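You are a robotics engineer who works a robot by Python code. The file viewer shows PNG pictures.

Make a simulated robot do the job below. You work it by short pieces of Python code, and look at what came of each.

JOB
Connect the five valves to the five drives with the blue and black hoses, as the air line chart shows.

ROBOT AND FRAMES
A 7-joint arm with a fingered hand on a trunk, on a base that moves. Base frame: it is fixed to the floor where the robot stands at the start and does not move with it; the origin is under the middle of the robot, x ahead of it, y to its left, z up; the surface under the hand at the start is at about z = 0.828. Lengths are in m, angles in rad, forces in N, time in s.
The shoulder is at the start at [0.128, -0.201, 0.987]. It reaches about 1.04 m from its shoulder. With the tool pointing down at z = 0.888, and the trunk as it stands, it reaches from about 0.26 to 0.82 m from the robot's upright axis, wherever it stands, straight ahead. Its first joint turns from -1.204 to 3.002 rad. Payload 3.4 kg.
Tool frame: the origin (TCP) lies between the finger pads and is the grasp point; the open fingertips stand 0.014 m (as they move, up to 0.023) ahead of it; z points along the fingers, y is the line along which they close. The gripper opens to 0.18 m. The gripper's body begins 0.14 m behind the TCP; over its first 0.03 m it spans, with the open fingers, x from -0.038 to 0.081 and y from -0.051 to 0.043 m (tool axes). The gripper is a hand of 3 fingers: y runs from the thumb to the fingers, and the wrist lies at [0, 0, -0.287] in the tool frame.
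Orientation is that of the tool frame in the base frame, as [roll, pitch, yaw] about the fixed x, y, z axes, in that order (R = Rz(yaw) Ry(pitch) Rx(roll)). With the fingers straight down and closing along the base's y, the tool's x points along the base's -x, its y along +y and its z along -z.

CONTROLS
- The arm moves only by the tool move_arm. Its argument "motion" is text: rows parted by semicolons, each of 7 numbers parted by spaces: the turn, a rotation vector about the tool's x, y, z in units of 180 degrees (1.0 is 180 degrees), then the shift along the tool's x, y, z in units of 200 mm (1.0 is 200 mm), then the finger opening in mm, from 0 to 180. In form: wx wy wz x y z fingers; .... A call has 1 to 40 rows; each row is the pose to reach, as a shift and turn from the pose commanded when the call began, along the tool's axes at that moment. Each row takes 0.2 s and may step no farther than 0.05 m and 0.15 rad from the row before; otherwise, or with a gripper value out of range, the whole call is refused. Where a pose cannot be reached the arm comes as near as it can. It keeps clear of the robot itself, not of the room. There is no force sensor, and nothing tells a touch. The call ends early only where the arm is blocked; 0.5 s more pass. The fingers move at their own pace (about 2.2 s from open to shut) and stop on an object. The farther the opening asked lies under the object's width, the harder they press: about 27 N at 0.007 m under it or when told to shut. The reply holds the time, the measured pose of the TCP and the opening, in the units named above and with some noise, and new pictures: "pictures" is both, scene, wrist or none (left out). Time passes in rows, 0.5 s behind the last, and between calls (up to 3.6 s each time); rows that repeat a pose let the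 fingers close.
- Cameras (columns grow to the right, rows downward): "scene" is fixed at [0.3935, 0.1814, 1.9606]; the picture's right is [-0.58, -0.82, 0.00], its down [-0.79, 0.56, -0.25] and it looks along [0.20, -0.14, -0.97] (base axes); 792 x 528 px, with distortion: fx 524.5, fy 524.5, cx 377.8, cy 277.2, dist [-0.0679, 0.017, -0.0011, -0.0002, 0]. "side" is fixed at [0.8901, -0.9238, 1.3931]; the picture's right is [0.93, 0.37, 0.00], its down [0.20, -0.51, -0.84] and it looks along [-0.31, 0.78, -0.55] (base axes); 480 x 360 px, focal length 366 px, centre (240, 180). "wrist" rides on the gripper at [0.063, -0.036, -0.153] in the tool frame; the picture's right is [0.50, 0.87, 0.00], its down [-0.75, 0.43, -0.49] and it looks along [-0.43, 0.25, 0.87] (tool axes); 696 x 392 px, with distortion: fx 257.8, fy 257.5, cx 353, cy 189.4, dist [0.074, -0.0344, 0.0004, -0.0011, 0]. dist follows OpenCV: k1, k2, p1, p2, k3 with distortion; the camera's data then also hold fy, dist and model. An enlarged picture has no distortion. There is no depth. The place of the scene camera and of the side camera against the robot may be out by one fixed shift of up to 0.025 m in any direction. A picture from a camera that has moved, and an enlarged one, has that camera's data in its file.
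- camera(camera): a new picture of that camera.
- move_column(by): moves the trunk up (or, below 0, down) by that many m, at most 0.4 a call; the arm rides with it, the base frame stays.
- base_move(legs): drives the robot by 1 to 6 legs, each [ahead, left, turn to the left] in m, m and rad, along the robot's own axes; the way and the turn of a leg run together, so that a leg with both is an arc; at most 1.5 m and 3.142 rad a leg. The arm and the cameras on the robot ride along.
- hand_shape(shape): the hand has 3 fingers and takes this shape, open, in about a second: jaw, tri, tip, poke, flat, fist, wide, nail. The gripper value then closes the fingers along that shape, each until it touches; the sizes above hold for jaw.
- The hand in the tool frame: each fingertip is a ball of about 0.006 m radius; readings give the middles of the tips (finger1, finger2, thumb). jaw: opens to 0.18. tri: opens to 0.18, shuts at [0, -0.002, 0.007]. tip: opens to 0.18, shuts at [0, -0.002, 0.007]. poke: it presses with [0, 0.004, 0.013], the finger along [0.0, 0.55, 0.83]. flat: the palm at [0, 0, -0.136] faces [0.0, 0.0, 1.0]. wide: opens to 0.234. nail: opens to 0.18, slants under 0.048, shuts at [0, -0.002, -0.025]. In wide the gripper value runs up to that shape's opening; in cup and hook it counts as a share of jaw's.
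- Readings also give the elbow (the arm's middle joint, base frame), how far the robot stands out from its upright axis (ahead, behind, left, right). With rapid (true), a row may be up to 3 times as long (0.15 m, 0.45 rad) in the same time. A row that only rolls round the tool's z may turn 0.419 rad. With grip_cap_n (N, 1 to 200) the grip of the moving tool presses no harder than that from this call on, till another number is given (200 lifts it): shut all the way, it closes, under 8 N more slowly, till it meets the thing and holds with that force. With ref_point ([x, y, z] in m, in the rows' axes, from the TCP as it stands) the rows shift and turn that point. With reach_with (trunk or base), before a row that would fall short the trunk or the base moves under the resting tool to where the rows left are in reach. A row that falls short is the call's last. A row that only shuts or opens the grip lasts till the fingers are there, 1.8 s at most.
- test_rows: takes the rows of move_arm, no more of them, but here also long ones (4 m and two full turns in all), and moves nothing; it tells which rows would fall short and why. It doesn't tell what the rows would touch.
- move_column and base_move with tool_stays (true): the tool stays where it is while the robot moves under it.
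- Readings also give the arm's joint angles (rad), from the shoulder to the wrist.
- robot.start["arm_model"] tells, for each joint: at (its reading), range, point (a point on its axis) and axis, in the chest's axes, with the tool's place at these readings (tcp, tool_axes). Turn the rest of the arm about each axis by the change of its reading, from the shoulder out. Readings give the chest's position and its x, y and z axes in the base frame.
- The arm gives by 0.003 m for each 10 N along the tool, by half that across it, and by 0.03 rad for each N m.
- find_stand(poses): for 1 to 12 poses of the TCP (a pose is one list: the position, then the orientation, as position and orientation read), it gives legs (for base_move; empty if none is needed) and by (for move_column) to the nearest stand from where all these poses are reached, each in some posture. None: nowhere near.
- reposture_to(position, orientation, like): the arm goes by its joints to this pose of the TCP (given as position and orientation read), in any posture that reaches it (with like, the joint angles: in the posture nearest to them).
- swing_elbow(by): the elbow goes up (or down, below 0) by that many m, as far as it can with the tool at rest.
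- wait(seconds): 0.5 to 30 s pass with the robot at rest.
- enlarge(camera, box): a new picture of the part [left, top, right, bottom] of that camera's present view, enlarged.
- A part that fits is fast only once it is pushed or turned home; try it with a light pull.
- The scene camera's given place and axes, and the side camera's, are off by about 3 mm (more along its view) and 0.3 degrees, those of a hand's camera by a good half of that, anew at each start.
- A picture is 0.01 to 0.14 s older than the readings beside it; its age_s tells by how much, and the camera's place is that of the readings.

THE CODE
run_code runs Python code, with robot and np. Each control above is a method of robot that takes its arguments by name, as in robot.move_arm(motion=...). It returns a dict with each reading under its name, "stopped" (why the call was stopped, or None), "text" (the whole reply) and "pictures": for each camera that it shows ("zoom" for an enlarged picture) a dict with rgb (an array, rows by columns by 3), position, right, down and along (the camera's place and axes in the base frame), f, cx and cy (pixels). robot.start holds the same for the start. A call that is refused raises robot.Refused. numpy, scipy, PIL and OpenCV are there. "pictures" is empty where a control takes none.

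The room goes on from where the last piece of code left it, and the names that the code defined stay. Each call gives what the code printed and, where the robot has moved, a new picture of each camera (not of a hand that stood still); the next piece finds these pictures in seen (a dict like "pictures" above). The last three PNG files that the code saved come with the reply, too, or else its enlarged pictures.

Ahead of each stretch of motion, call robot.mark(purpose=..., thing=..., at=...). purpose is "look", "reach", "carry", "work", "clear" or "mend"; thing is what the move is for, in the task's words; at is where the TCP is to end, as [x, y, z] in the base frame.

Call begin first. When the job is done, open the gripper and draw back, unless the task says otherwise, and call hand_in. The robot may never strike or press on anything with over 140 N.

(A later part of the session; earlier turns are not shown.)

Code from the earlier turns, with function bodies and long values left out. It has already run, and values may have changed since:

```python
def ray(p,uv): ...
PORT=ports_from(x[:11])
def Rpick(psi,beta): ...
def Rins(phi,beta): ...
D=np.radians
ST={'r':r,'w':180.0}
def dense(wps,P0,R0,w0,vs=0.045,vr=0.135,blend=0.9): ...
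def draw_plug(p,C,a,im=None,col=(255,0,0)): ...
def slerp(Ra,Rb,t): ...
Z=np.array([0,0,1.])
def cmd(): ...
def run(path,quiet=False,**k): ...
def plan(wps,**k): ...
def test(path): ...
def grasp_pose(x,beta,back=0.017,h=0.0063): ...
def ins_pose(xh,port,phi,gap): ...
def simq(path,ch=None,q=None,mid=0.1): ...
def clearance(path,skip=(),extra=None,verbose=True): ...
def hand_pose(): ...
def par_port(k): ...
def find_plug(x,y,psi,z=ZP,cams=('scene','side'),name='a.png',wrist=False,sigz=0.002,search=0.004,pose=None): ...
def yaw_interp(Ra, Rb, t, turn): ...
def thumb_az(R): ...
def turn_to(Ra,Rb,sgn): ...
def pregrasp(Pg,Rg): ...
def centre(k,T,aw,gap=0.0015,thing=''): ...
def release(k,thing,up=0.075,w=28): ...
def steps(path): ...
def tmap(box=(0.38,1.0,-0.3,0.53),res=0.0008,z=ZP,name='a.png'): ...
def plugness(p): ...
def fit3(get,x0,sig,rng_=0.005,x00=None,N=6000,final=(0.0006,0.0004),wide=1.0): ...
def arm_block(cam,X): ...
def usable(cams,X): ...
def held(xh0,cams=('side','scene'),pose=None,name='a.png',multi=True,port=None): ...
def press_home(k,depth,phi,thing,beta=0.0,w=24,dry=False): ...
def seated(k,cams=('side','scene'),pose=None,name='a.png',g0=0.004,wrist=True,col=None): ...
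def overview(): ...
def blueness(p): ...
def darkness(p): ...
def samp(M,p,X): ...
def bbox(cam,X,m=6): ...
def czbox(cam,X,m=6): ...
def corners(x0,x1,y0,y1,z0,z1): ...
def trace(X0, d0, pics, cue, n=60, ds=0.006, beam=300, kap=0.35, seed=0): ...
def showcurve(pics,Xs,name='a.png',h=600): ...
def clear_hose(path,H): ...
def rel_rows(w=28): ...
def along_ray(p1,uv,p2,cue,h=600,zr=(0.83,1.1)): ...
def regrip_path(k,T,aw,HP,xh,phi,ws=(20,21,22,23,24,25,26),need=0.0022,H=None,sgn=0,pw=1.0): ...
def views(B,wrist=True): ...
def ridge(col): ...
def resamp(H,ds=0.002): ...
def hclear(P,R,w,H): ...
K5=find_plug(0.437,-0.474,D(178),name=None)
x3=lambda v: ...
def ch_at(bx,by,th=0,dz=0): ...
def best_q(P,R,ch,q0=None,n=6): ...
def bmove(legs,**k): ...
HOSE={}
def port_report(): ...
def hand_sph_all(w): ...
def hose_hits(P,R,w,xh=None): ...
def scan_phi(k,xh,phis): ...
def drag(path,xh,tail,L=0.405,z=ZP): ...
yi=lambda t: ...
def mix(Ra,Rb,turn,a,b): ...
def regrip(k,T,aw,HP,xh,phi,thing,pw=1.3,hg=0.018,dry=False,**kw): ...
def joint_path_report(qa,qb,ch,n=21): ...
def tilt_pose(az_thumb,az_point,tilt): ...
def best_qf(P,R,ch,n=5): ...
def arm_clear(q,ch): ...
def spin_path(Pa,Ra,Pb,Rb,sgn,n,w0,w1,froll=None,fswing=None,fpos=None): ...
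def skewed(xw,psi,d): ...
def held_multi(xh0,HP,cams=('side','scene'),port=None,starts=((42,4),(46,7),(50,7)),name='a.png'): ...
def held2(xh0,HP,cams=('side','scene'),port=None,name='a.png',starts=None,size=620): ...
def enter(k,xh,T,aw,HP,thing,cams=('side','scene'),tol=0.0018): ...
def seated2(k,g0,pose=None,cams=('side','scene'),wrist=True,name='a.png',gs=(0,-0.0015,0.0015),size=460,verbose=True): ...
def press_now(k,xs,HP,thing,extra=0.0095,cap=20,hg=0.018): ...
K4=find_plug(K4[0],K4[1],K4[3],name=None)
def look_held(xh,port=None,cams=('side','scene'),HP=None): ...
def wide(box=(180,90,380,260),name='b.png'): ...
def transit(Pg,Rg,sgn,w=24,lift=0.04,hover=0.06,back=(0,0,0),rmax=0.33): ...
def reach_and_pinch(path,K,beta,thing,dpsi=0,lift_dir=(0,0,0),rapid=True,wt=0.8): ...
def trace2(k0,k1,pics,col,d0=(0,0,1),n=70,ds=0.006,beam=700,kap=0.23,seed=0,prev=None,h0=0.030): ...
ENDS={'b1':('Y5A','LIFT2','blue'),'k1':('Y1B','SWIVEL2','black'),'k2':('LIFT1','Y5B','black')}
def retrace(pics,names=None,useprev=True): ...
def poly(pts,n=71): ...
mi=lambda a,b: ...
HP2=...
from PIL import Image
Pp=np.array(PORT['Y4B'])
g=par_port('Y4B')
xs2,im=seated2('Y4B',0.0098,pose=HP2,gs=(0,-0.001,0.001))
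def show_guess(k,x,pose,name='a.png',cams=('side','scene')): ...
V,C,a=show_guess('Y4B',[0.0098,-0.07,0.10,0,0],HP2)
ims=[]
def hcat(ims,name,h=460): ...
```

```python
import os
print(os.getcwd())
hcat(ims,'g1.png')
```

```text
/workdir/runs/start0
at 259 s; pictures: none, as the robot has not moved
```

View /workdir/runs/start0/g1.png

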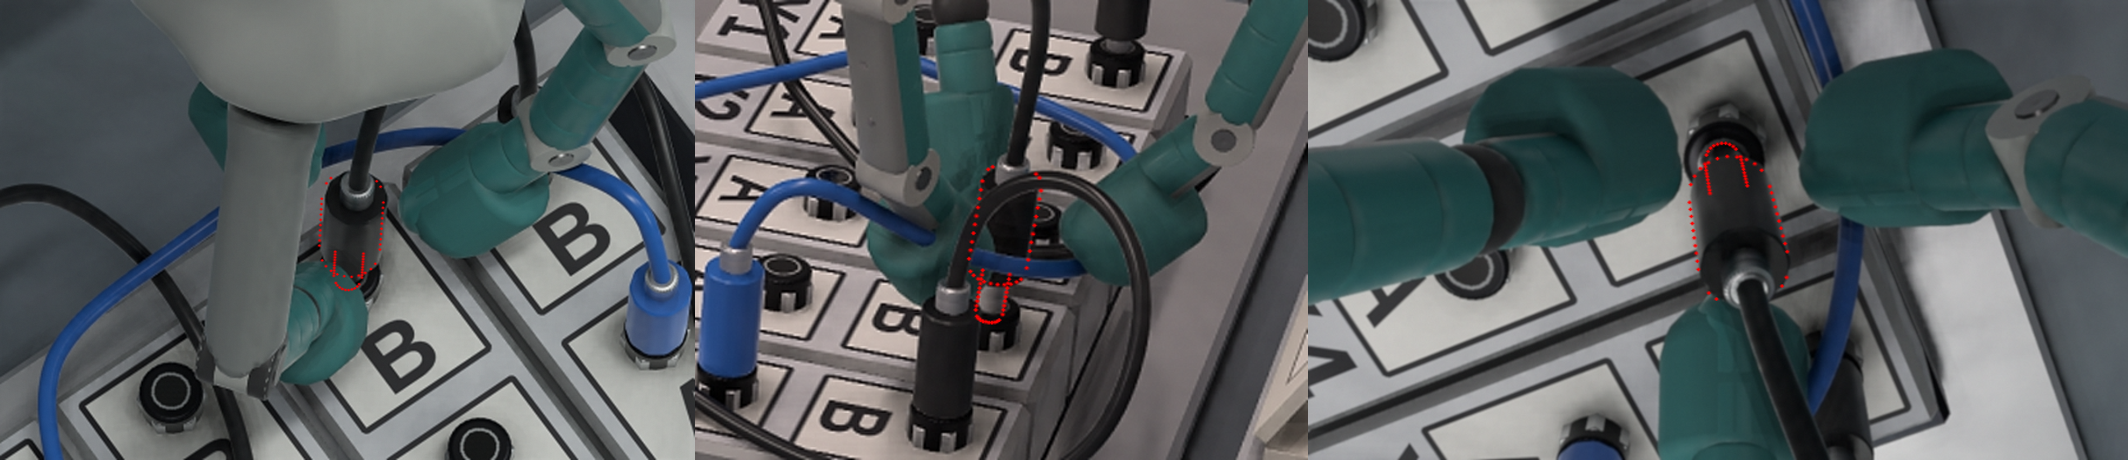

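```python
HP=press_now('Y4B',np.array([0.0098,-0.07,0.10,0,0]),HP2,'black hose plug into Y4 B',hg=0.015)
xs,im=seated2('Y4B',0.001,pose=HP)
```

```text
t 261.1 pos [0.7206, -0.0467, 0.8967] ori [3.141, -0.001, 0.64] w 0.0099 stopped None
 tips [[0.008, 0.005, 0.006], [-0.0095, 0.0056, 0.0075], [0.0003, -0.0069, 0.0052]] 
 q [1.74, 0.457, -2.0, 1.506, -1.415, 1.218, -1.211] elbow [0.5642, -0.3459, 1.3025] chest [0.1885, -0.0056, 1.2656]
 err mm [-0.2  1.2  6.7] cam [0.  1.4 7.7] rad [ 0.0001 -0.0012 -0.0016]
rings [('Y3B', [0.4, 0.7]), ('Y3A', [0.4, 0.8]), ('Y2A', [0.5, 0.7]), ('STOP1', [-0.4, 1.1]), ('PUSH2', [-0.4, 0.9])] 
 corr [-0.3 -0.7  0.1] [-0.0002 -0.0025  0.0023] res 0.4
arm gave mm [-0.3586  0.6613  7.3464] went down 11.953606485541224
Y4B gap mm -0.0 tilt [-0.017  0.024] off [ 0.1 -0.2] ['side', 'scene'] [(27, 12), (25, 21), (28, 25)] others [(51, np.float64(-0.0)), (50, np.float64(-0.0)), (50, np.float64(-0.1)), (48, np.float64(-0.0))]
at 261 s; pictures: scene, wrist, side, a.png
```

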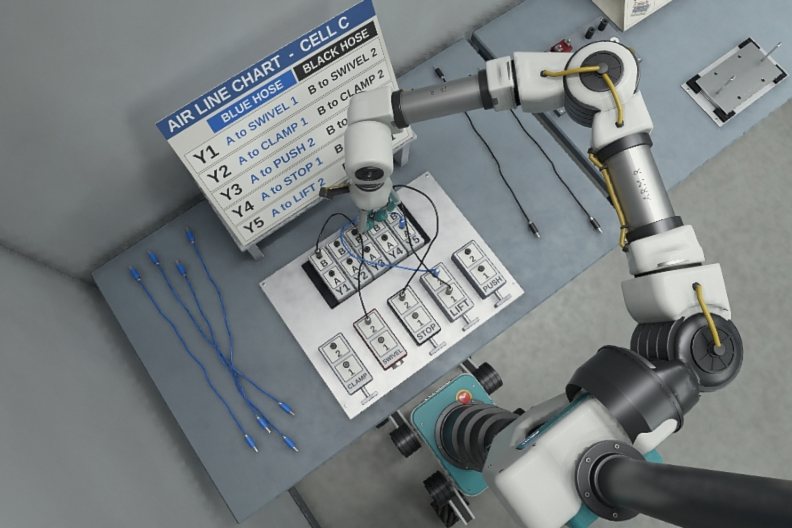

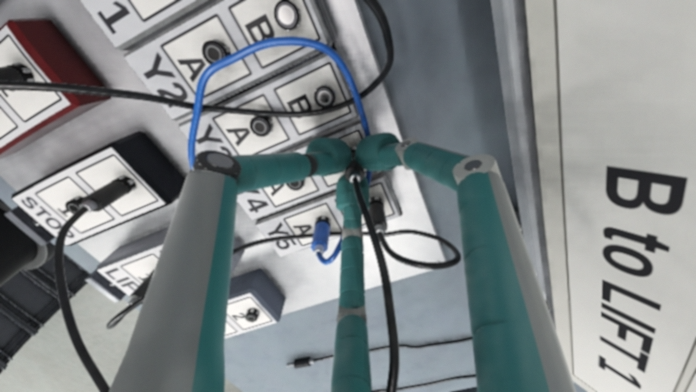

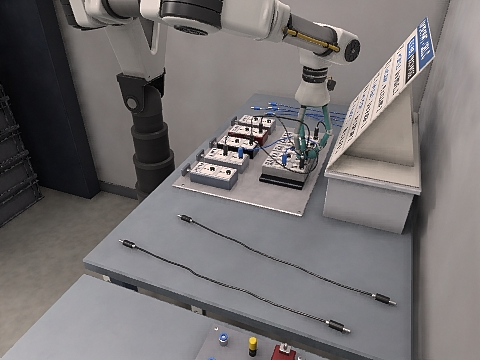

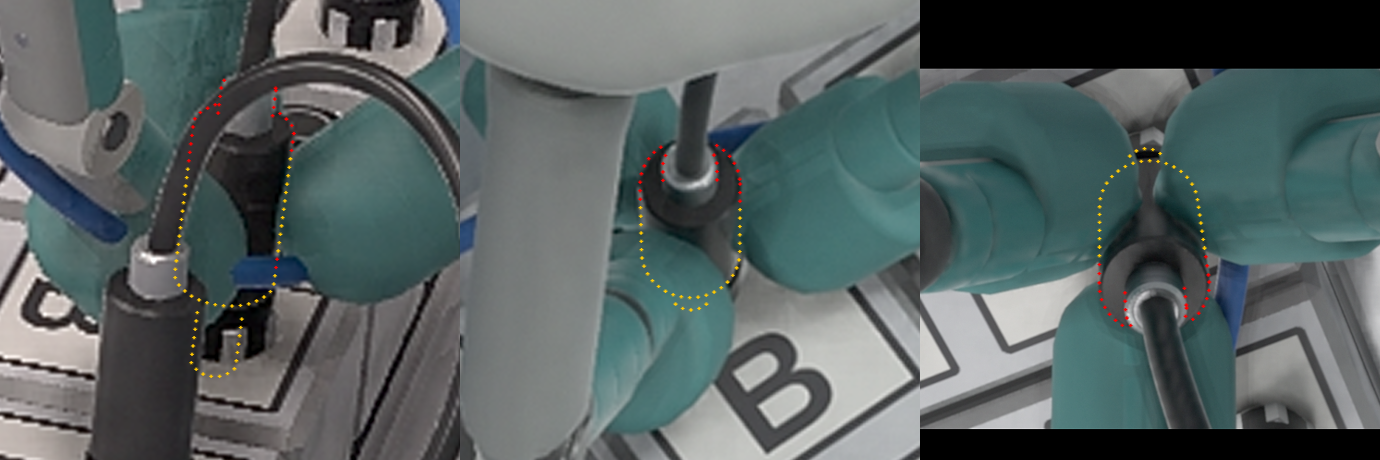

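```python
release('Y4B','black hose plug in Y4 B',up=0.14,w=26)
overview()
```

```text
Traceback (most recent call last):
  File "code191", line 1, in <module>
    release('Y4B','black hose plug in Y4 B',up=0.14,w=26)
    ~~~~~~~^^^^^^^^^^^^^^^^^^^^^^^^^^^^^^^^^^^^^^^^^^^^^^
  File "code77", line 5, in release
    return run([(B-Z*0.001,Rc,w),(B+Z*0.008,Rc,w),(B+Z*(up*0.5),Rc,w),(B+Z*up,Rc,w)],grip_cap_n=5)
  File "code34", line 8, in run
    r=robot.move_arm(motion=rows_of(part,P0,R0),**k); ST['r']=r; ST['w']=part[-1][2]; P0,R0=part[-1][:2]; ST['cmd']=(np.array(P0),R0)
Refused: row 3 steps farther than a row can; nothing moved
at 261 s; pictures: scene, wrist, side
```

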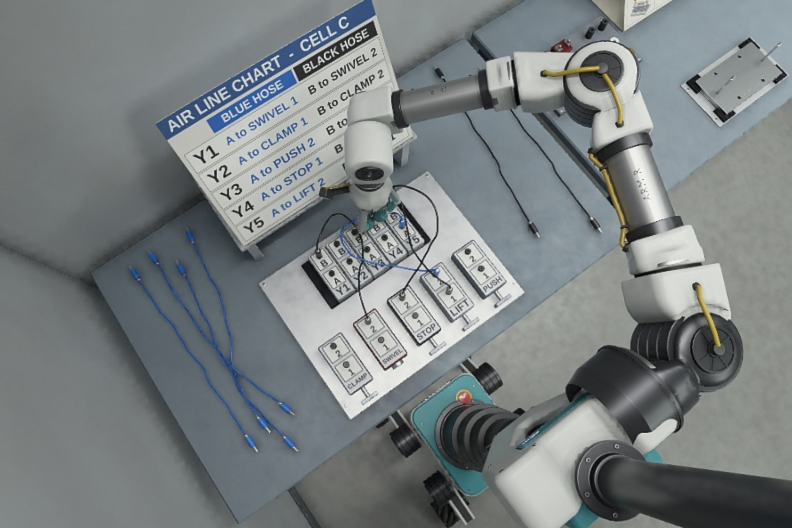

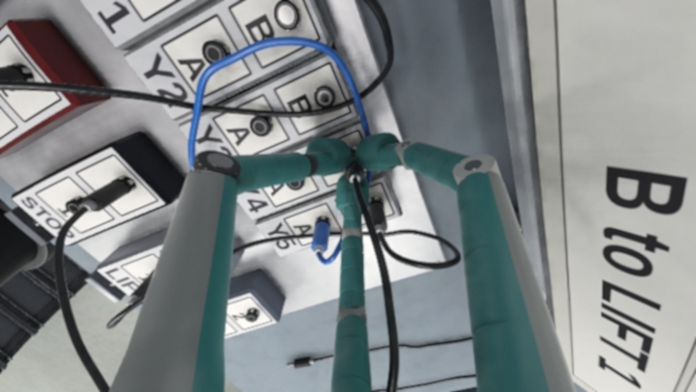

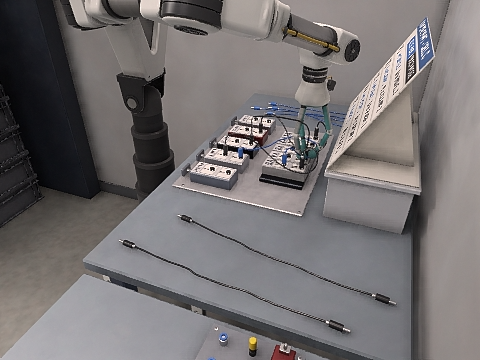

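```python
def release2(k,thing,up=0.13,w=26,side=(0,0,0)):
    Pc,Rc=cmd()[:2]; Ph=hand_pose()[0]
    B=np.r_[Pc[:2],max(Pc[2],Ph[2])]
    E=B+Z*up+np.array(side,float)
    robot.mark(purpose='clear',thing=thing,at=list(map(float,E)))
    n=int(np.ceil(np.linalg.norm(E-B-Z*0.008)/0.045))
    path=[(B-Z*0.001,Rc,w),(B+Z*0.008,Rc,w)]
    for i in range(1,n+1):
        t=i/n
        path.append((B+Z*(0.008+(up-0.008)*t)+np.array(side,float)*t*t,Rc,w))
    return run(path,grip_cap_n=5)
print(cmd(),hand_pose()[0])
release2('Y4B','black hose plug in Y4 B',up=0.135,w=26)
overview()
```

```text
(array([ 0.7208, -0.0479,  0.89  ]), array([[ 0.8011,  0.5985,  0.    ],
       [ 0.5985, -0.8011,  0.    ],
       [ 0.    , -0.    , -1.    ]])) [ 0.7208 -0.0465  0.8972]
t 262.7 pos [0.7228, -0.0494, 1.0309] ori [-3.14, 0.0, 0.641] w 0.0256 stopped None
 tips [[0.017, 0.0101, 0.0072], [-0.0169, 0.0105, 0.0073], [-0.0007, -0.0192, 0.0065]] 
 q [1.937, 0.492, -1.925, 1.527, -1.264, 1.403, -1.25] elbow [0.5467, -0.3575, 1.3713] chest [0.191, -0.0041, 1.262]
 err mm [ 2.  -1.5 -1.3] cam [ 1.8 -1.6 -0.2] rad [ 0.0013  0.001  -0.0006]
at 263 s; pictures: scene, wrist, side, a.png, b.png
```

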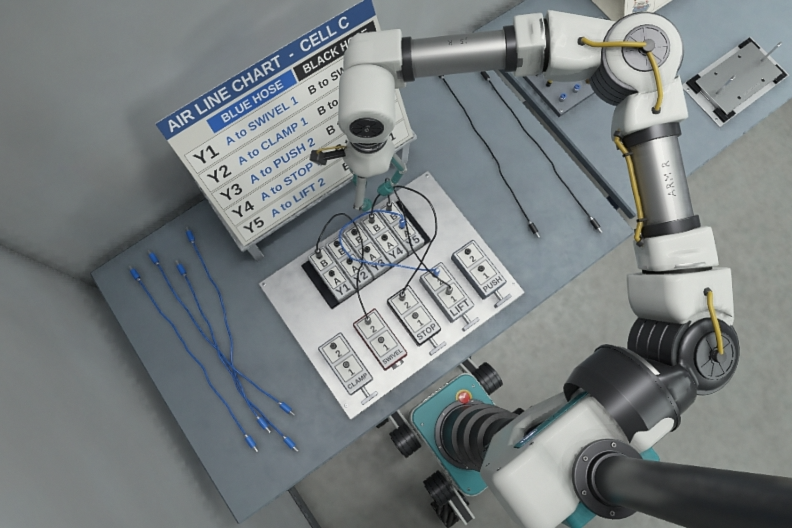

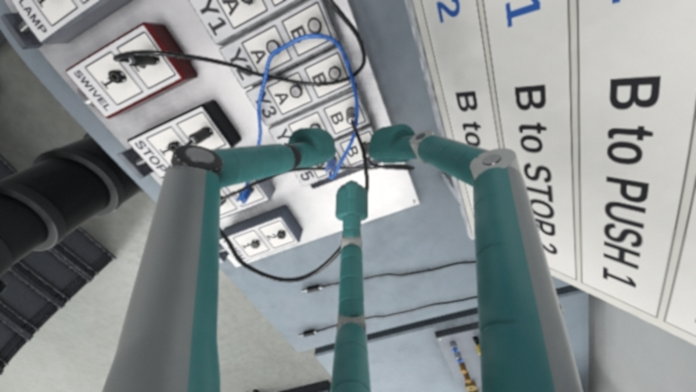

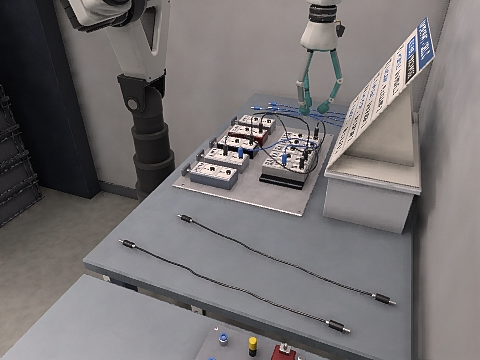

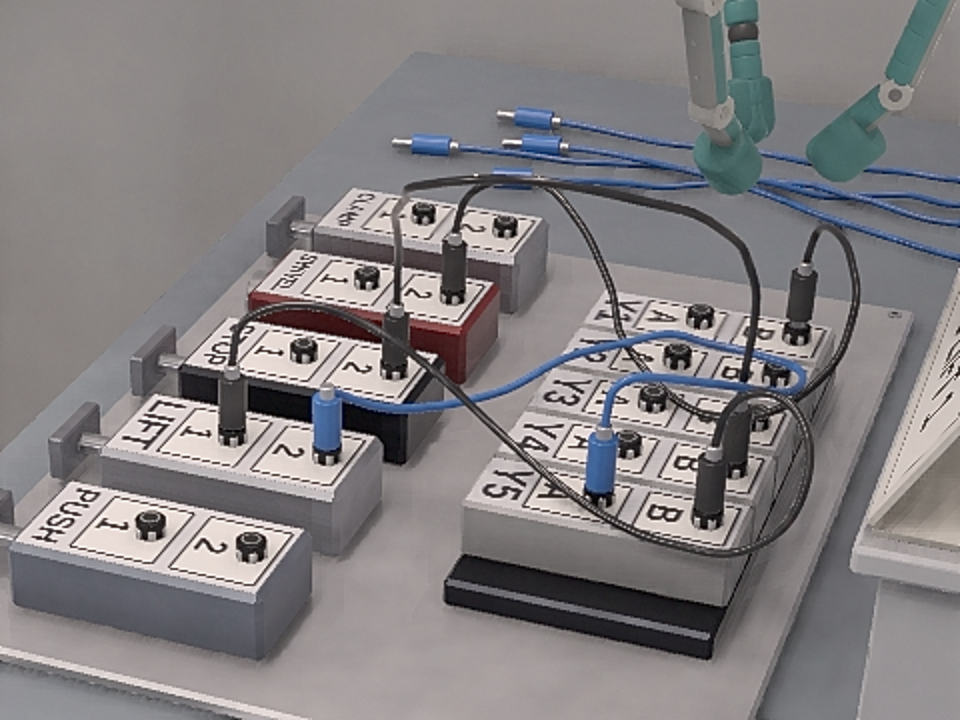

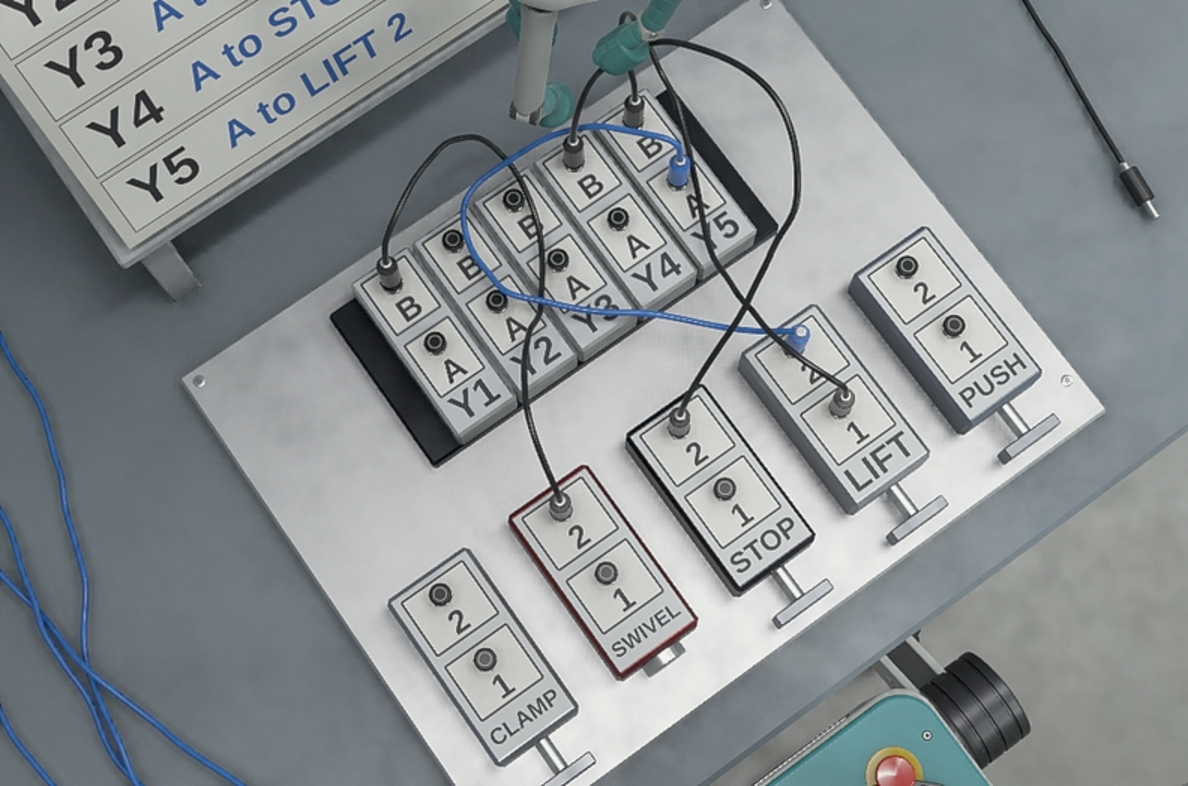

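```python
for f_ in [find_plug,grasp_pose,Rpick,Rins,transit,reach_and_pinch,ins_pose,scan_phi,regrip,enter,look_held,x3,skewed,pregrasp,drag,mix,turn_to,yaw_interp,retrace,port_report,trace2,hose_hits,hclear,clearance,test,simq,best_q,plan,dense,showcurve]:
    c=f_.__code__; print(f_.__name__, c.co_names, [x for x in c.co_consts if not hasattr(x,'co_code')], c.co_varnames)
print(K4,K5)
```

```text
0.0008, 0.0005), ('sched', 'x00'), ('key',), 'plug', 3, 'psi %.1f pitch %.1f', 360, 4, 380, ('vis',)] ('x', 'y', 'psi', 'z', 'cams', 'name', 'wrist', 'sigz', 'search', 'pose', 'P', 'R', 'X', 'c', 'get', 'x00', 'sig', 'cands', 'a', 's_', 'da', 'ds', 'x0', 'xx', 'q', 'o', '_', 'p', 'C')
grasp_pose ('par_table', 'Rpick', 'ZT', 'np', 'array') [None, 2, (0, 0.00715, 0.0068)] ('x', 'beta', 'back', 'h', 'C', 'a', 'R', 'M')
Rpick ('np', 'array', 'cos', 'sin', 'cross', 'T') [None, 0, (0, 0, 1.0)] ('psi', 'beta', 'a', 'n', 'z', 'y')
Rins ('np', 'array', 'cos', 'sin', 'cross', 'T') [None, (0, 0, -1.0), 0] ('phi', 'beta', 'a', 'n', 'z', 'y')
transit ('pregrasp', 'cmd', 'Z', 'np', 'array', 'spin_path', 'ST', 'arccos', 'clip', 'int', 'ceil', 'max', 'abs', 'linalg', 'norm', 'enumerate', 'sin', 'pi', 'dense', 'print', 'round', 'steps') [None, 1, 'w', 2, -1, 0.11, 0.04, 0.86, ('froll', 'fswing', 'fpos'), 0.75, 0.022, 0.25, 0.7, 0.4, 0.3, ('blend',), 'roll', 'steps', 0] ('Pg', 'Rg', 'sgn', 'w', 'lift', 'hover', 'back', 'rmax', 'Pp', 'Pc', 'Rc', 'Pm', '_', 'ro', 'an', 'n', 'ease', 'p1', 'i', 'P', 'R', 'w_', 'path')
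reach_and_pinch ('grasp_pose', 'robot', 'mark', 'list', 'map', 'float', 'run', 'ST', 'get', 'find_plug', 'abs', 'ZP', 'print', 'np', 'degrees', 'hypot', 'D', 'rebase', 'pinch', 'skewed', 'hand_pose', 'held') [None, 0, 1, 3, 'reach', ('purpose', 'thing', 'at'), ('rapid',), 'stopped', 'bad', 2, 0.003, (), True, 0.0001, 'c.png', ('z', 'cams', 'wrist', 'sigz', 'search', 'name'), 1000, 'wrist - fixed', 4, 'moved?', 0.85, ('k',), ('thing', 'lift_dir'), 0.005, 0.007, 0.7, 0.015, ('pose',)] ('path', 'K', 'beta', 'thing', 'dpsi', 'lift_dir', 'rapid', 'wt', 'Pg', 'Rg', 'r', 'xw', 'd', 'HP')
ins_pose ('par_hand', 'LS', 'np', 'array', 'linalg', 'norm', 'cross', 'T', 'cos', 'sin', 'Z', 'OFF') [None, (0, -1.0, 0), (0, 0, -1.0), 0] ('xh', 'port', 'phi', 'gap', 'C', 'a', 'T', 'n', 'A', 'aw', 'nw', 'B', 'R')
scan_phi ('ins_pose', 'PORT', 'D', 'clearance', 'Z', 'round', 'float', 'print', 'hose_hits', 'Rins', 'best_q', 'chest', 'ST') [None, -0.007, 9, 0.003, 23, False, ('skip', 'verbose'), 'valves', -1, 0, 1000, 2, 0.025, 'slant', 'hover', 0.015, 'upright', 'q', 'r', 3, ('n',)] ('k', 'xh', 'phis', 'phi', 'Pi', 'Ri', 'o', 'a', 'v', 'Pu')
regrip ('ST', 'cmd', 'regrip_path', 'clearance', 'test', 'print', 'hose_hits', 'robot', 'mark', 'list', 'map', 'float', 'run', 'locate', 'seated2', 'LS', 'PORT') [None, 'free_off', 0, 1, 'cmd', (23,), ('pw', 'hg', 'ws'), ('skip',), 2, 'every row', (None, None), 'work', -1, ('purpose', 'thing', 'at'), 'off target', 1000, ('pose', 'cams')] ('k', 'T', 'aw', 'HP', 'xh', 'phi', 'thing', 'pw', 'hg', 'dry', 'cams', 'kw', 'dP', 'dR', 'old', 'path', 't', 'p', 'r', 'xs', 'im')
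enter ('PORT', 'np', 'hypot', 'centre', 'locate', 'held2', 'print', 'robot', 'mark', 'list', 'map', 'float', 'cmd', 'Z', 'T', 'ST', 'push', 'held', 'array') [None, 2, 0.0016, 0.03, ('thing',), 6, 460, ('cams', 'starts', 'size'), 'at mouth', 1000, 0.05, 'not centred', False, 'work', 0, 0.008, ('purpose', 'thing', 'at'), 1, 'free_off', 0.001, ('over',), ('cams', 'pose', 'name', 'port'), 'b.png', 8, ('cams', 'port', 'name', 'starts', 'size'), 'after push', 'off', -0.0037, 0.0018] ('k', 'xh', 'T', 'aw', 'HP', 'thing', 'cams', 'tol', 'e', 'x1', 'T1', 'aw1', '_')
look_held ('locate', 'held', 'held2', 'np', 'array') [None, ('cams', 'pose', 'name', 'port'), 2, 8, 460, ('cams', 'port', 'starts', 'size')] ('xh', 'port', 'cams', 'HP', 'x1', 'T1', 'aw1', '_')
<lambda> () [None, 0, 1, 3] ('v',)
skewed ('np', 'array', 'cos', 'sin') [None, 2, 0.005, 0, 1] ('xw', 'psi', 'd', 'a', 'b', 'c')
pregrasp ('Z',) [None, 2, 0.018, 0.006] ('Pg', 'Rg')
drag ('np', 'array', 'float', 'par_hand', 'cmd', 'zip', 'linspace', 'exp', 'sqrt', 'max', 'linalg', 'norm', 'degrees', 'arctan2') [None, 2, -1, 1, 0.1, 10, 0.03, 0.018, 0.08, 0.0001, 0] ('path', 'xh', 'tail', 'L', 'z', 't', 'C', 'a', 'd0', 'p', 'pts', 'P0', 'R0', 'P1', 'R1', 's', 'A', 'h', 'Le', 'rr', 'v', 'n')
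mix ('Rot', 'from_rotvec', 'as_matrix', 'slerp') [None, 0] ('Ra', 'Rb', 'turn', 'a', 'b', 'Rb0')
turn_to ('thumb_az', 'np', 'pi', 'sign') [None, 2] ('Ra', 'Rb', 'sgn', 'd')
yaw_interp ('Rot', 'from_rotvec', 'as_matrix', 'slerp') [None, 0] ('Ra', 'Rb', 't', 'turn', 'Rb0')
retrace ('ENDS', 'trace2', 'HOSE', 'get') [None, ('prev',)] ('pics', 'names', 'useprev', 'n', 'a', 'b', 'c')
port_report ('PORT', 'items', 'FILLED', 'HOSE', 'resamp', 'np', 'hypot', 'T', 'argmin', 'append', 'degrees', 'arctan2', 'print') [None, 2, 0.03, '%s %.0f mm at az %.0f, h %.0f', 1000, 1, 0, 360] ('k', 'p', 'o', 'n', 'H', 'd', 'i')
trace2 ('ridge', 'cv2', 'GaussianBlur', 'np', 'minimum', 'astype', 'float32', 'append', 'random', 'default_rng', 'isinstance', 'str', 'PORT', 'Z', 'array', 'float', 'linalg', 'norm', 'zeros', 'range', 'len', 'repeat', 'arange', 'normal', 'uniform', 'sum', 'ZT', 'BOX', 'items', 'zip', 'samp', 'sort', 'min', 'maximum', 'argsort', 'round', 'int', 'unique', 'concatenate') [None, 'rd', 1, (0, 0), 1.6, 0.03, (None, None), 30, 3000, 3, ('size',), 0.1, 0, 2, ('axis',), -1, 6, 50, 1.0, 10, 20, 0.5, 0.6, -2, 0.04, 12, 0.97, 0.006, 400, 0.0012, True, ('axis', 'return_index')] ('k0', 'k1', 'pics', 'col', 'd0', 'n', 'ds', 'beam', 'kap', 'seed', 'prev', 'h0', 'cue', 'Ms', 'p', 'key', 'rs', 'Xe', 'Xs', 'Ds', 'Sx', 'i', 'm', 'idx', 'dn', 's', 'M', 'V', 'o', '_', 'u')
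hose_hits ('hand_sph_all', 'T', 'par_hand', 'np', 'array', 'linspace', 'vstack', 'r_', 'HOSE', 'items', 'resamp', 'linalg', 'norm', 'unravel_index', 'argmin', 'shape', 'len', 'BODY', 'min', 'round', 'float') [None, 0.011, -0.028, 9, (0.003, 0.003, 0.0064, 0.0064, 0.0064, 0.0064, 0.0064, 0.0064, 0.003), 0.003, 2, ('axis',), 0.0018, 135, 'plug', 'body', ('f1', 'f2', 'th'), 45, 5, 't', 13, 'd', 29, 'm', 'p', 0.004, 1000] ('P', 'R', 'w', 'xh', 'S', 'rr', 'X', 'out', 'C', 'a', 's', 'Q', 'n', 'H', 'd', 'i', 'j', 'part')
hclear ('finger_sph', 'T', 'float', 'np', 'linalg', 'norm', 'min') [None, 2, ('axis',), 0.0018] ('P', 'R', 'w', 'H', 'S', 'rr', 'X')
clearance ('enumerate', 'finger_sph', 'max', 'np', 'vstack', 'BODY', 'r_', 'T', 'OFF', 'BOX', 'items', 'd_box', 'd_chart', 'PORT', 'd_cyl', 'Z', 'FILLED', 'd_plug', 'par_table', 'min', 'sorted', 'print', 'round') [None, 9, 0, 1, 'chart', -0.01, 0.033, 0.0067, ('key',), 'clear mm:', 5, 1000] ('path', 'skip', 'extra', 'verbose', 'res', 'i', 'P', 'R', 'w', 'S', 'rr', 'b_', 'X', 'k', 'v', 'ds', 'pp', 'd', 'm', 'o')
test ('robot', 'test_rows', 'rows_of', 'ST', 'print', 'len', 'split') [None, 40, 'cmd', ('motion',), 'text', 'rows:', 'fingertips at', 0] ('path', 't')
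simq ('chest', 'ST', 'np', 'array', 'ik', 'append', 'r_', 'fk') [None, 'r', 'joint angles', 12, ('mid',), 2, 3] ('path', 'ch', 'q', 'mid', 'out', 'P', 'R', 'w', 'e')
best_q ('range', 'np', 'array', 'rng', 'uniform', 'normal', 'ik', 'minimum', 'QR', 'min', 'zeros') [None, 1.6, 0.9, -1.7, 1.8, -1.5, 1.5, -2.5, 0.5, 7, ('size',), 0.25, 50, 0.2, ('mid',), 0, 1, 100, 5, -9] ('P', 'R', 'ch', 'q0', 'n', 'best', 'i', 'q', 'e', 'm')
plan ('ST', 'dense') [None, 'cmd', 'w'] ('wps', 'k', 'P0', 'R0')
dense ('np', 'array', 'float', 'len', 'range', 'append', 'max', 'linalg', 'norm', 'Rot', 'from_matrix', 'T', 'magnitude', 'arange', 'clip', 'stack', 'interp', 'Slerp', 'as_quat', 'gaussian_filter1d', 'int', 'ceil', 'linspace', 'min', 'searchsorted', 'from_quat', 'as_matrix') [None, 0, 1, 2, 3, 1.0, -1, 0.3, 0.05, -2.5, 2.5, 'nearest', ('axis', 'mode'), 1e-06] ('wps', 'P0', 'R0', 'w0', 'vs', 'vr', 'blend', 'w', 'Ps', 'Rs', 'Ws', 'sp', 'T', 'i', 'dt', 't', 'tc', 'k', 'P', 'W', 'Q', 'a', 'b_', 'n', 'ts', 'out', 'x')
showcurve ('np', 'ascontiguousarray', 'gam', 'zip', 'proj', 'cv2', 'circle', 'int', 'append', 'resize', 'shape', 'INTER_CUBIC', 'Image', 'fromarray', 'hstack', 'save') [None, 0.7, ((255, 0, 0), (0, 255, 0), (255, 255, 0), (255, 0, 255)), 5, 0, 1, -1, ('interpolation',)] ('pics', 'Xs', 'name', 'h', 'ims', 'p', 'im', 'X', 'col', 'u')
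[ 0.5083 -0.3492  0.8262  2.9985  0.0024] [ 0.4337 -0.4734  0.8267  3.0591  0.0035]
at 263 s; pictures: none, as the robot has not moved
```

```python
print(D)
K4n=find_plug(K4[0],K4[1],K4[3],name='a.png'); print(K4n)
K4f=find_plug(0.958,-0.423,-6*D,name='b.png',cams=('side','scene')); print(K4f)
print(ENDS, {n:h.shape for n,h in HOSE.items()})
```

```text
<ufunc 'radians'>
plug [ 0.5082 -0.3492  0.8262] psi 171.7 pitch 0.1 [(99, 86), (88, 79)]
[ 0.5082 -0.3492  0.8262  2.9967  0.0015]
Traceback (most recent call last):
  File "code194", line 3, in <module>
    K4f=find_plug(0.958,-0.423,-6*D,name='b.png',cams=('side','scene')); print(K4f)
                               ~~^~
TypeError: unsupported operand type(s) for *: 'int' and 'numpy.ufunc'
at 263 s; pictures: a.png
```

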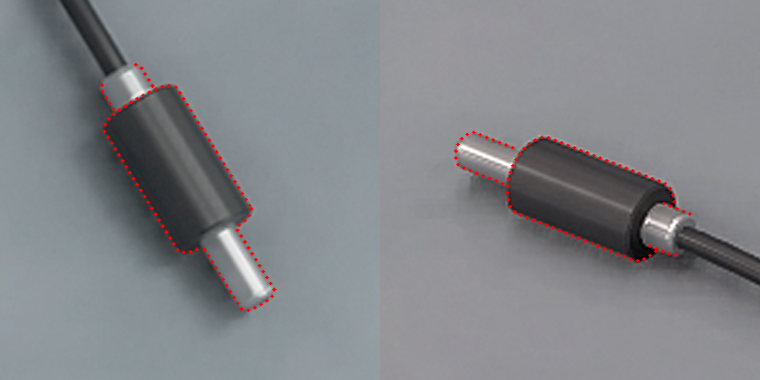

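```python
print(ENDS, {n:h.shape for n,h in HOSE.items()})
K4f=find_plug(0.958,-0.423,D(-6),name='b.png',cams=('side','scene')); print(K4f)
ENDS['k3']=('STOP2','Y4B','black')
pics=views(corners(0.47,0.80,-0.22,0.13,0.86,1.02),wrist=False)
retrace(pics)
showcurve(pics,[HOSE[n] for n in HOSE],name='c.png')
port_report()
```

```text
{'b1': ('Y5A', 'LIFT2', 'blue'), 'k1': ('Y1B', 'SWIVEL2', 'black'), 'k2': ('LIFT1', 'Y5B', 'black')} {'b1': (71, 3), 'k1': (71, 3), 'k2': (71, 3)}
plug [ 0.959  -0.4195  0.8247] psi 353.8 pitch 0.1 [(105, 96), (92, 15)]
[ 0.959  -0.4195  0.8247 -0.1083  0.001 ]
Y2A ['b1 6 mm at az 275, h 10', 'k1 27 mm at az 235, h 3']
Y2B ['b1 9 mm at az 252, h 7', 'k1 24 mm at az 28, h 63']
Y3A ['k1 10 mm at az 60, h -7']
Y3B ['b1 17 mm at az 353, h 17', 'k1 7 mm at az 257, h 2']
at 263 s; pictures: b.png, c.png
```

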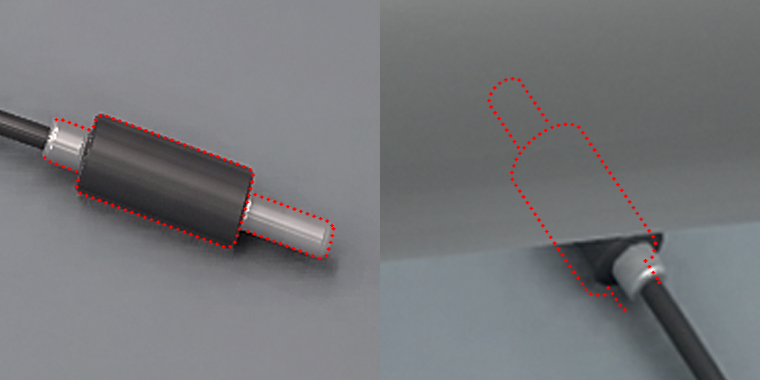

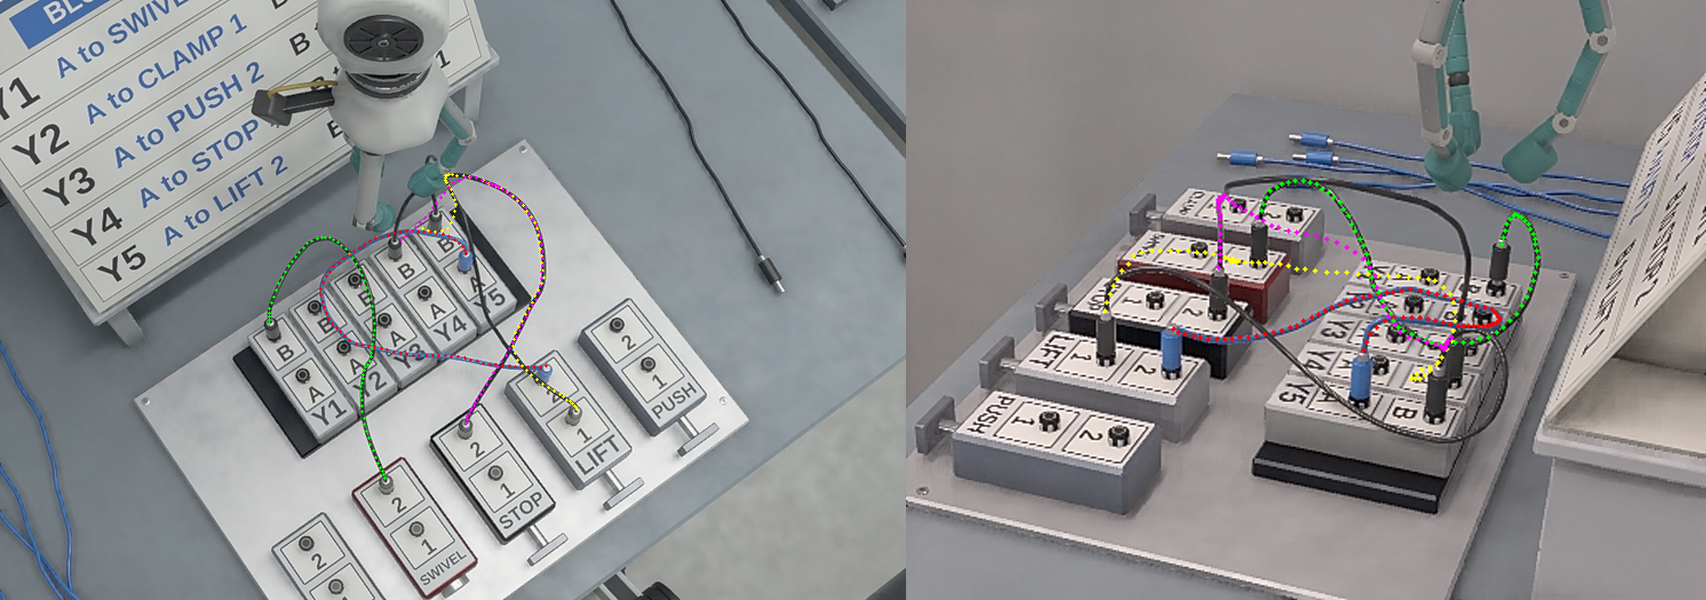

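```python
def rays_of(p,pts,n=160):
    pts=np.array(pts,float); s=np.r_[0,np.cumsum(np.linalg.norm(np.diff(pts,axis=0),axis=1))]
    from scipy.interpolate import PchipInterpolator
    f=PchipInterpolator(s,pts); U=f(np.linspace(0,s[-1],n))
    out=[]
    for u in U:
        d=ray(p,u); 
        out.append(d)
    return out
r0=ray(pics[0],[100,100]); print(r0, pics[0]['rgb'].shape, pics[1]['rgb'].shape)
def manual_curve(pA,ptsA,pB,ptsB,n=160):
    RA=rays_of(pA,ptsA,n); RB=rays_of(pB,ptsB,n)
    def od(r,p):
        if isinstance(r,tuple): return np.array(r[0]),np.array(r[1])
        return np.array(p['position']),np.array(r)
    oa=od(RA[0],pA)[0]; ob=od(RB[0],pB)[0]
    A=np.array([od(r,pA)[1] for r in RA]); B=np.array([od(r,pB)[1] for r in RB])
    A/=np.linalg.norm(A,axis=1)[:,None]; B/=np.linalg.norm(B,axis=1)[:,None]
    N=np.cross(A[:,None,:],B[None,:,:]); Cst=np.abs(N@(ob-oa))/np.linalg.norm(N,axis=2)
    Cst=Cst+0.0004
    Dm=np.full((n,n),9.0); Dm[0,0]=0; bp=np.zeros((n,n,2),int)
    for i in range(n):
        for j in range(n):
            if i==0 and j==0: continue
            best=None
            for di,dj,wt in ((1,1,1.2),(1,0,1),(0,1,1)):
                if i-di<0 or j-dj<0: continue
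                v=Dm[i-di,j-dj]+wt*Cst[i,j]
                if best is None or v<best: best=v; bp[i,j]=(i-di,j-dj)
            Dm[i,j]=best
    i=j=n-1; pr=[(i,j)]
    while (i,j)!=(0,0): i,j=bp[i,j]; pr.append((i,j))
    pr=pr[::-1]; X=[]
    for i,j in pr:
        M=np.c_[A[i],-B[j]]; t=np.linalg.lstsq(M,ob-oa,rcond=None)[0]; X.append((oa+t[0]*A[i]+ob+t[1]*B[j])/2)
    from scipy.ndimage import gaussian_filter1d
    X=gaussian_filter1d(np.array(X),4,axis=0,mode='nearest')
    print('mean miss mm',1000*np.mean([Cst[i,j]-0.0004 for i,j in pr]),'len',np.linalg.norm(np.diff(X,axis=0),axis=1).sum())
    return poly(X)
sA=pics[0]['rgb'].shape[0]/600; sB=pics[1]['rgb'].shape[0]/600; offx=int(pics[0]['rgb'].shape[1]/sA)
fa=lambda L:np.array(L)*sA; fb=lambda L:(np.array(L)-[offx,0])*sB
HOSE['k3']=manual_curve(pics[0],fa([(466,425),(500,368),(530,315),(543,280),(541,240),(525,205),(490,183),(455,175),(425,183),(405,200),(396,225),(395,240)]),pics[1],fb([(1219,272),(1221,230),(1222,200),(1230,183),(1280,176),(1340,182),(1400,196),(1440,212),(1462,240),(1467,280),(1462,320),(1458,340)]))
HOSE['k2']=manual_curve(pics[0],fa([(574,410),(545,385),(510,345),(485,305),(474,260),(467,220),(455,190),(443,165),(431,156),(428,165),(435,195),(437,212)]),pics[1],fb([(1106,314),(1110,290),(1130,272),(1165,268),(1210,280),(1250,308),(1300,360),(1350,410),(1400,435),(1450,440),(1490,420),(1503,385),(1495,350),(1470,335),(1445,345),(1438,372)]))
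for n in ('k2','k3'): print(n,HOSE[n][::7])
showcurve(pics,[HOSE[n] for n in HOSE],name='c.png')
```

```text
[[ 0.4946 -0.0648 -0.8667]] (524, 792, 3) (360, 480, 3)
code196:19: RuntimeWarning: divide by zero encountered in divide
  N=np.cross(A[:,None,:],B[None,:,:]); Cst=np.abs(N@(ob-oa))/np.linalg.norm(N,axis=2)
Traceback (most recent call last):
  File "code196", line 42, in <module>
    HOSE['k3']=manual_curve(pics[0],fa([(466,425),(500,368),(530,315),(543,280),(541,240),(525,205),(490,183),(455,175),(425,183),(405,200),(396,225),(395,240)]),pics[1],fb([(1219,272),(1221,230),(1222,200),(1230,183),(1280,176),(1340,182),(1400,196),(1440,212),(1462,240),(1467,280),(1462,320),(1458,340)]))
               ~~~~~~~~~~~~^^^^^^^^^^^^^^^^^^^^^^^^^^^^^^^^^^^^^^^^^^^^^^^^^^^^^^^^^^^^^^^^^^^^^^^^^^^^^^^^^^^^^^^^^^^^^^^^^^^^^^^^^^^^^^^^^^^^^^^^^^^^^^^^^^^^^^^^^^^^^^^^^^^^^^^^^^^^^^^^^^^^^^^^^^^^^^^^^^^^^^^^^^^^^^^^^^^^^^^^^^^^^^^^^^^^^^^^^^^^^^^^^^^^^^^^^^^^^^^^^^^^^^^^^^^^^^^^^^^^^^^^^^^^^^^^^^^^^^^^^
  File "code196", line 30, in manual_curve
    Dm[i,j]=best
    ~~^^^^^
ValueError: setting an array element with a sequence.
at 263 s; pictures: none, as the robot has not moved
```

```python
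def rays_of(p,pts,n=160):
    pts=np.array(pts,float); s=np.r_[0,np.cumsum(np.linalg.norm(np.diff(pts,axis=0),axis=1))]
    from scipy.interpolate import PchipInterpolator
    U=PchipInterpolator(s,pts)(np.linspace(0,s[-1],n))
    return [np.ravel(ray(p,u)) for u in U]
HOSE['k3']=manual_curve(pics[0],fa([(466,425),(500,368),(530,315),(543,280),(541,240),(525,205),(490,183),(455,175),(425,183),(405,200),(396,225),(395,240)]),pics[1],fb([(1219,272),(1221,230),(1222,200),(1230,183),(1280,176),(1340,182),(1400,196),(1440,212),(1462,240),(1467,280),(1462,320),(1458,340)]))
HOSE['k2']=manual_curve(pics[0],fa([(574,410),(545,385),(510,345),(485,305),(474,260),(467,220),(455,190),(443,165),(431,156),(428,165),(435,195),(437,212)]),pics[1],fb([(1106,314),(1110,290),(1130,272),(1165,268),(1210,280),(1250,308),(1300,360),(1350,410),(1400,435),(1450,440),(1490,420),(1503,385),(1495,350),(1470,335),(1445,345),(1438,372)]))
for n in ('k2','k3'): print(n,HOSE[n][::7])
showcurve(pics,[HOSE[n] for n in HOSE],name='c.png')
```

```text
mean miss mm 0.4369114941232777 len 0.4215331410104025
mean miss mm 0.5664024192084028 len 0.4051377326659816
k2 [[ 0.4994 -0.088   0.9016]
 [ 0.5229 -0.0754  0.9277]
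 [ 0.5627 -0.0716  0.9259]
 [ 0.599  -0.0759  0.9089]
 [ 0.632  -0.0859  0.8878]
 [ 0.6658 -0.1024  0.873 ]
 [ 0.7017 -0.1204  0.871 ]
 [ 0.7393 -0.1308  0.8811]
 [ 0.7636 -0.1264  0.9103]
 [ 0.7462 -0.1054  0.9355]
 [ 0.7222 -0.097   0.9098]]
k3 [[ 0.5465 -0.0052  0.8984]
 [ 0.5579 -0.036   0.9247]
 [ 0.5686 -0.0651  0.9533]
 [ 0.5771 -0.0871  0.9879]
 [ 0.5971 -0.1109  1.0151]
 [ 0.6332 -0.1264  1.029 ]
 [ 0.6739 -0.1197  1.0265]
 [ 0.7074 -0.0996  1.0115]
 [ 0.7255 -0.0782  0.9809]
 [ 0.7249 -0.0547  0.9487]
 [ 0.7236 -0.0504  0.9068]]
at 263 s; pictures: c.png
```

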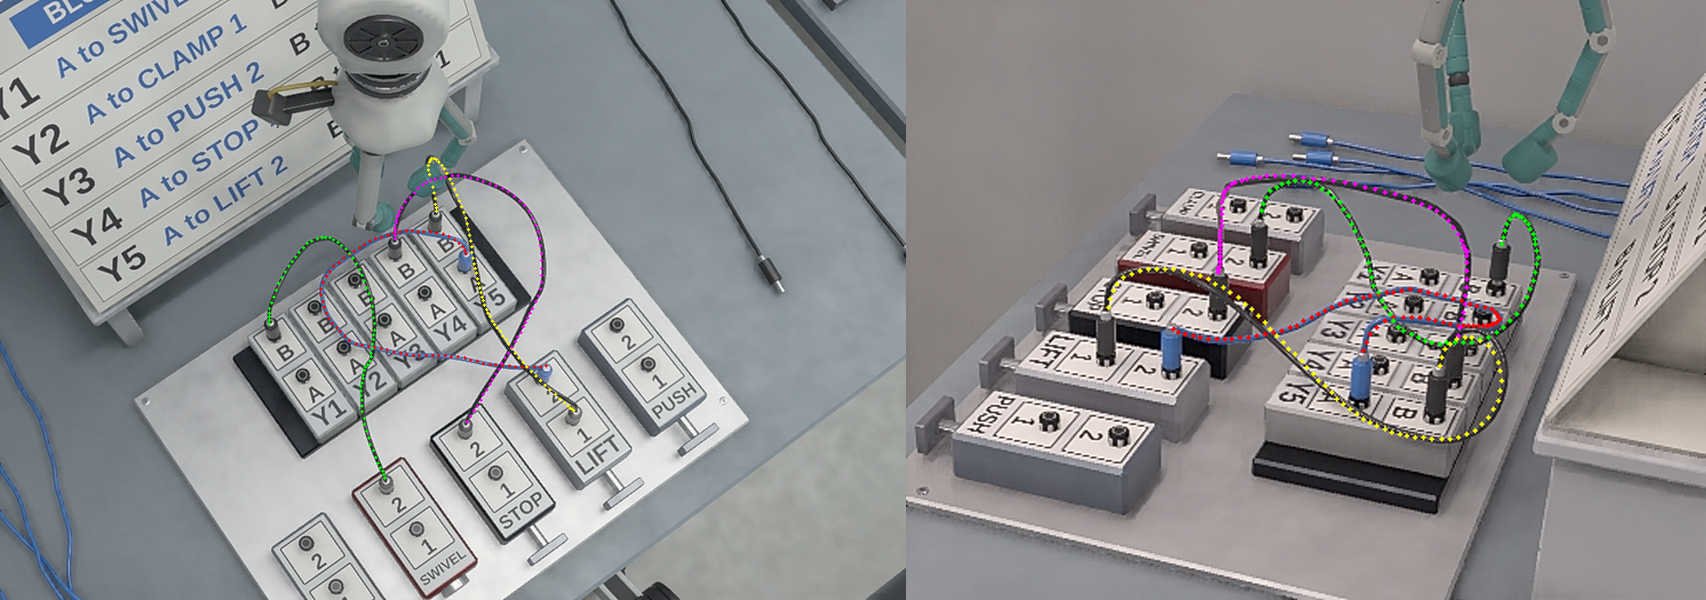

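```python
def path_hits(path,xh=None,sub=3,show=4):
    P0,R0=cmd()[:2]; w0=ST['w']; res={}
    for i,(P,R,w) in enumerate(path):
        for s in np.linspace(0,1,sub+1)[1:]:
            o=hose_hits(P0+(P-P0)*s,slerp(R0,R,s),w0+(w-w0)*s,xh)
            for n,v in (o.items() if isinstance(o,dict) else [(t[0],t[1:]) for t in o]):
                dv=v[0] if isinstance(v[0],(int,float)) else v[1]
                if n not in res or dv<res[n][0]: res[n]=(dv,v,i)
        P0,R0,w0=P,R,w
    print('hoses:',{n:(v[1],v[2]) for n,v in res.items()})
print(hose_hits(*cmd()[:2],26))
K=K4n; beta=D(47)
Pg,Rg=grasp_pose(x3(K),beta)[:2]
print(grasp_pose(x3(K),beta))
```

```text
{}
(array([ 0.5126, -0.3498,  0.8361]), array([[ 0.1444,  0.7237, -0.6749],
       [ 0.9895, -0.1056,  0.0985],
       [ 0.    , -0.682 , -0.7314]]))
at 263 s; pictures: none, as the robot has not moved
```

```python
def path_hits(path,xh=None,sub=3):
    P0,R0=cmd()[:2]; w0=ST['w']; out=[]
    for i,(P,R,w) in enumerate(path):
        for s in np.linspace(0,1,sub+1)[1:]:
            o=hose_hits(P0+(P-P0)*s,slerp(R0,R,s),w0+(w-w0)*s,xh)
            if o: out.append((round(i+s,1),o))
        P0,R0,w0=P,R,w
    print('hose hits:',out)
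def show_path(path):
    for i,(P,R,w) in enumerate(path): print(i,np.round(P,3),'az %.0f tilt %.0f'%(np.degrees(thumb_az(R))%360,np.degrees(np.arccos(-R[2,2]))),round(w,1))
path=transit(Pg,Rg,+1,lift=0.09,hover=0.07)
show_path(path); path_hits(path); clearance(path); test(path)
```

```text
roll 5.5 steps [0.0283 0.3276 0.0445]
0 [ 0.718 -0.053  1.06 ] az 122 tilt 1 25.9
1 [ 0.713 -0.06   1.075] az 114 tilt 2 25.8
2 [ 0.705 -0.073  1.085] az 101 tilt 4 25.7
3 [ 0.694 -0.09   1.09 ] az 84 tilt 6 25.6
4 [ 0.682 -0.107  1.092] az 65 tilt 8 25.5
5 [ 0.671 -0.125  1.091] az 46 tilt 11 25.4
6 [ 0.659 -0.143  1.088] az 27 tilt 14 25.3
7 [ 0.648 -0.161  1.082] az 8 tilt 16 25.2
8 [ 0.636 -0.179  1.075] az 351 tilt 19 25.1
9 [ 0.624 -0.197  1.066] az 333 tilt 21 25.0
10 [ 0.613 -0.215  1.055] az 316 tilt 24 24.9
11 [ 0.601 -0.233  1.043] az 298 tilt 26 24.8
12 [ 0.59  -0.251  1.029] az 278 tilt 29 24.7
13 [ 0.578 -0.269  1.015] az 257 tilt 31 24.6
14 [ 0.567 -0.287  1.   ] az 235 tilt 34 24.5
15 [ 0.555 -0.305  0.984] az 214 tilt 36 24.4
16 [ 0.543 -0.323  0.967] az 196 tilt 39 24.3
17 [ 0.535 -0.336  0.952] az 184 tilt 41 24.2
18 [ 0.53  -0.344  0.939] az 178 tilt 42 24.1
19 [ 0.525 -0.352  0.925] az 172 tilt 43 24.0
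20 [ 0.525 -0.352  0.908] az 172 tilt 43 24.0
21 [ 0.525 -0.352  0.882] az 172 tilt 43 24.0
22 [ 0.525 -0.352  0.864] az 172 tilt 43 24.0
23 [ 0.525 -0.352  0.855] az 172 tilt 43 24
hose hits: []
clear mm: [('table', np.float64(18.2), 23), ('board', np.float64(79.2), 23), ('chart', np.float64(88.5), 0), ('PUSH', np.float64(99.3), 23), ('stand', np.float64(107.9), 0)]
24 rows: would fall short: row 17, 18, 19, 20, 21, 22, 23, 24 (row 17: joint 3, 7 at its end (1 is at the shoulder); short by 0.004 m and 0.052 rad; another posture of the arm reaches the last pose; with reach_with the robot looks for a place from which the rows are in reach)
at 263 s; pictures: scene, wrist, side
```

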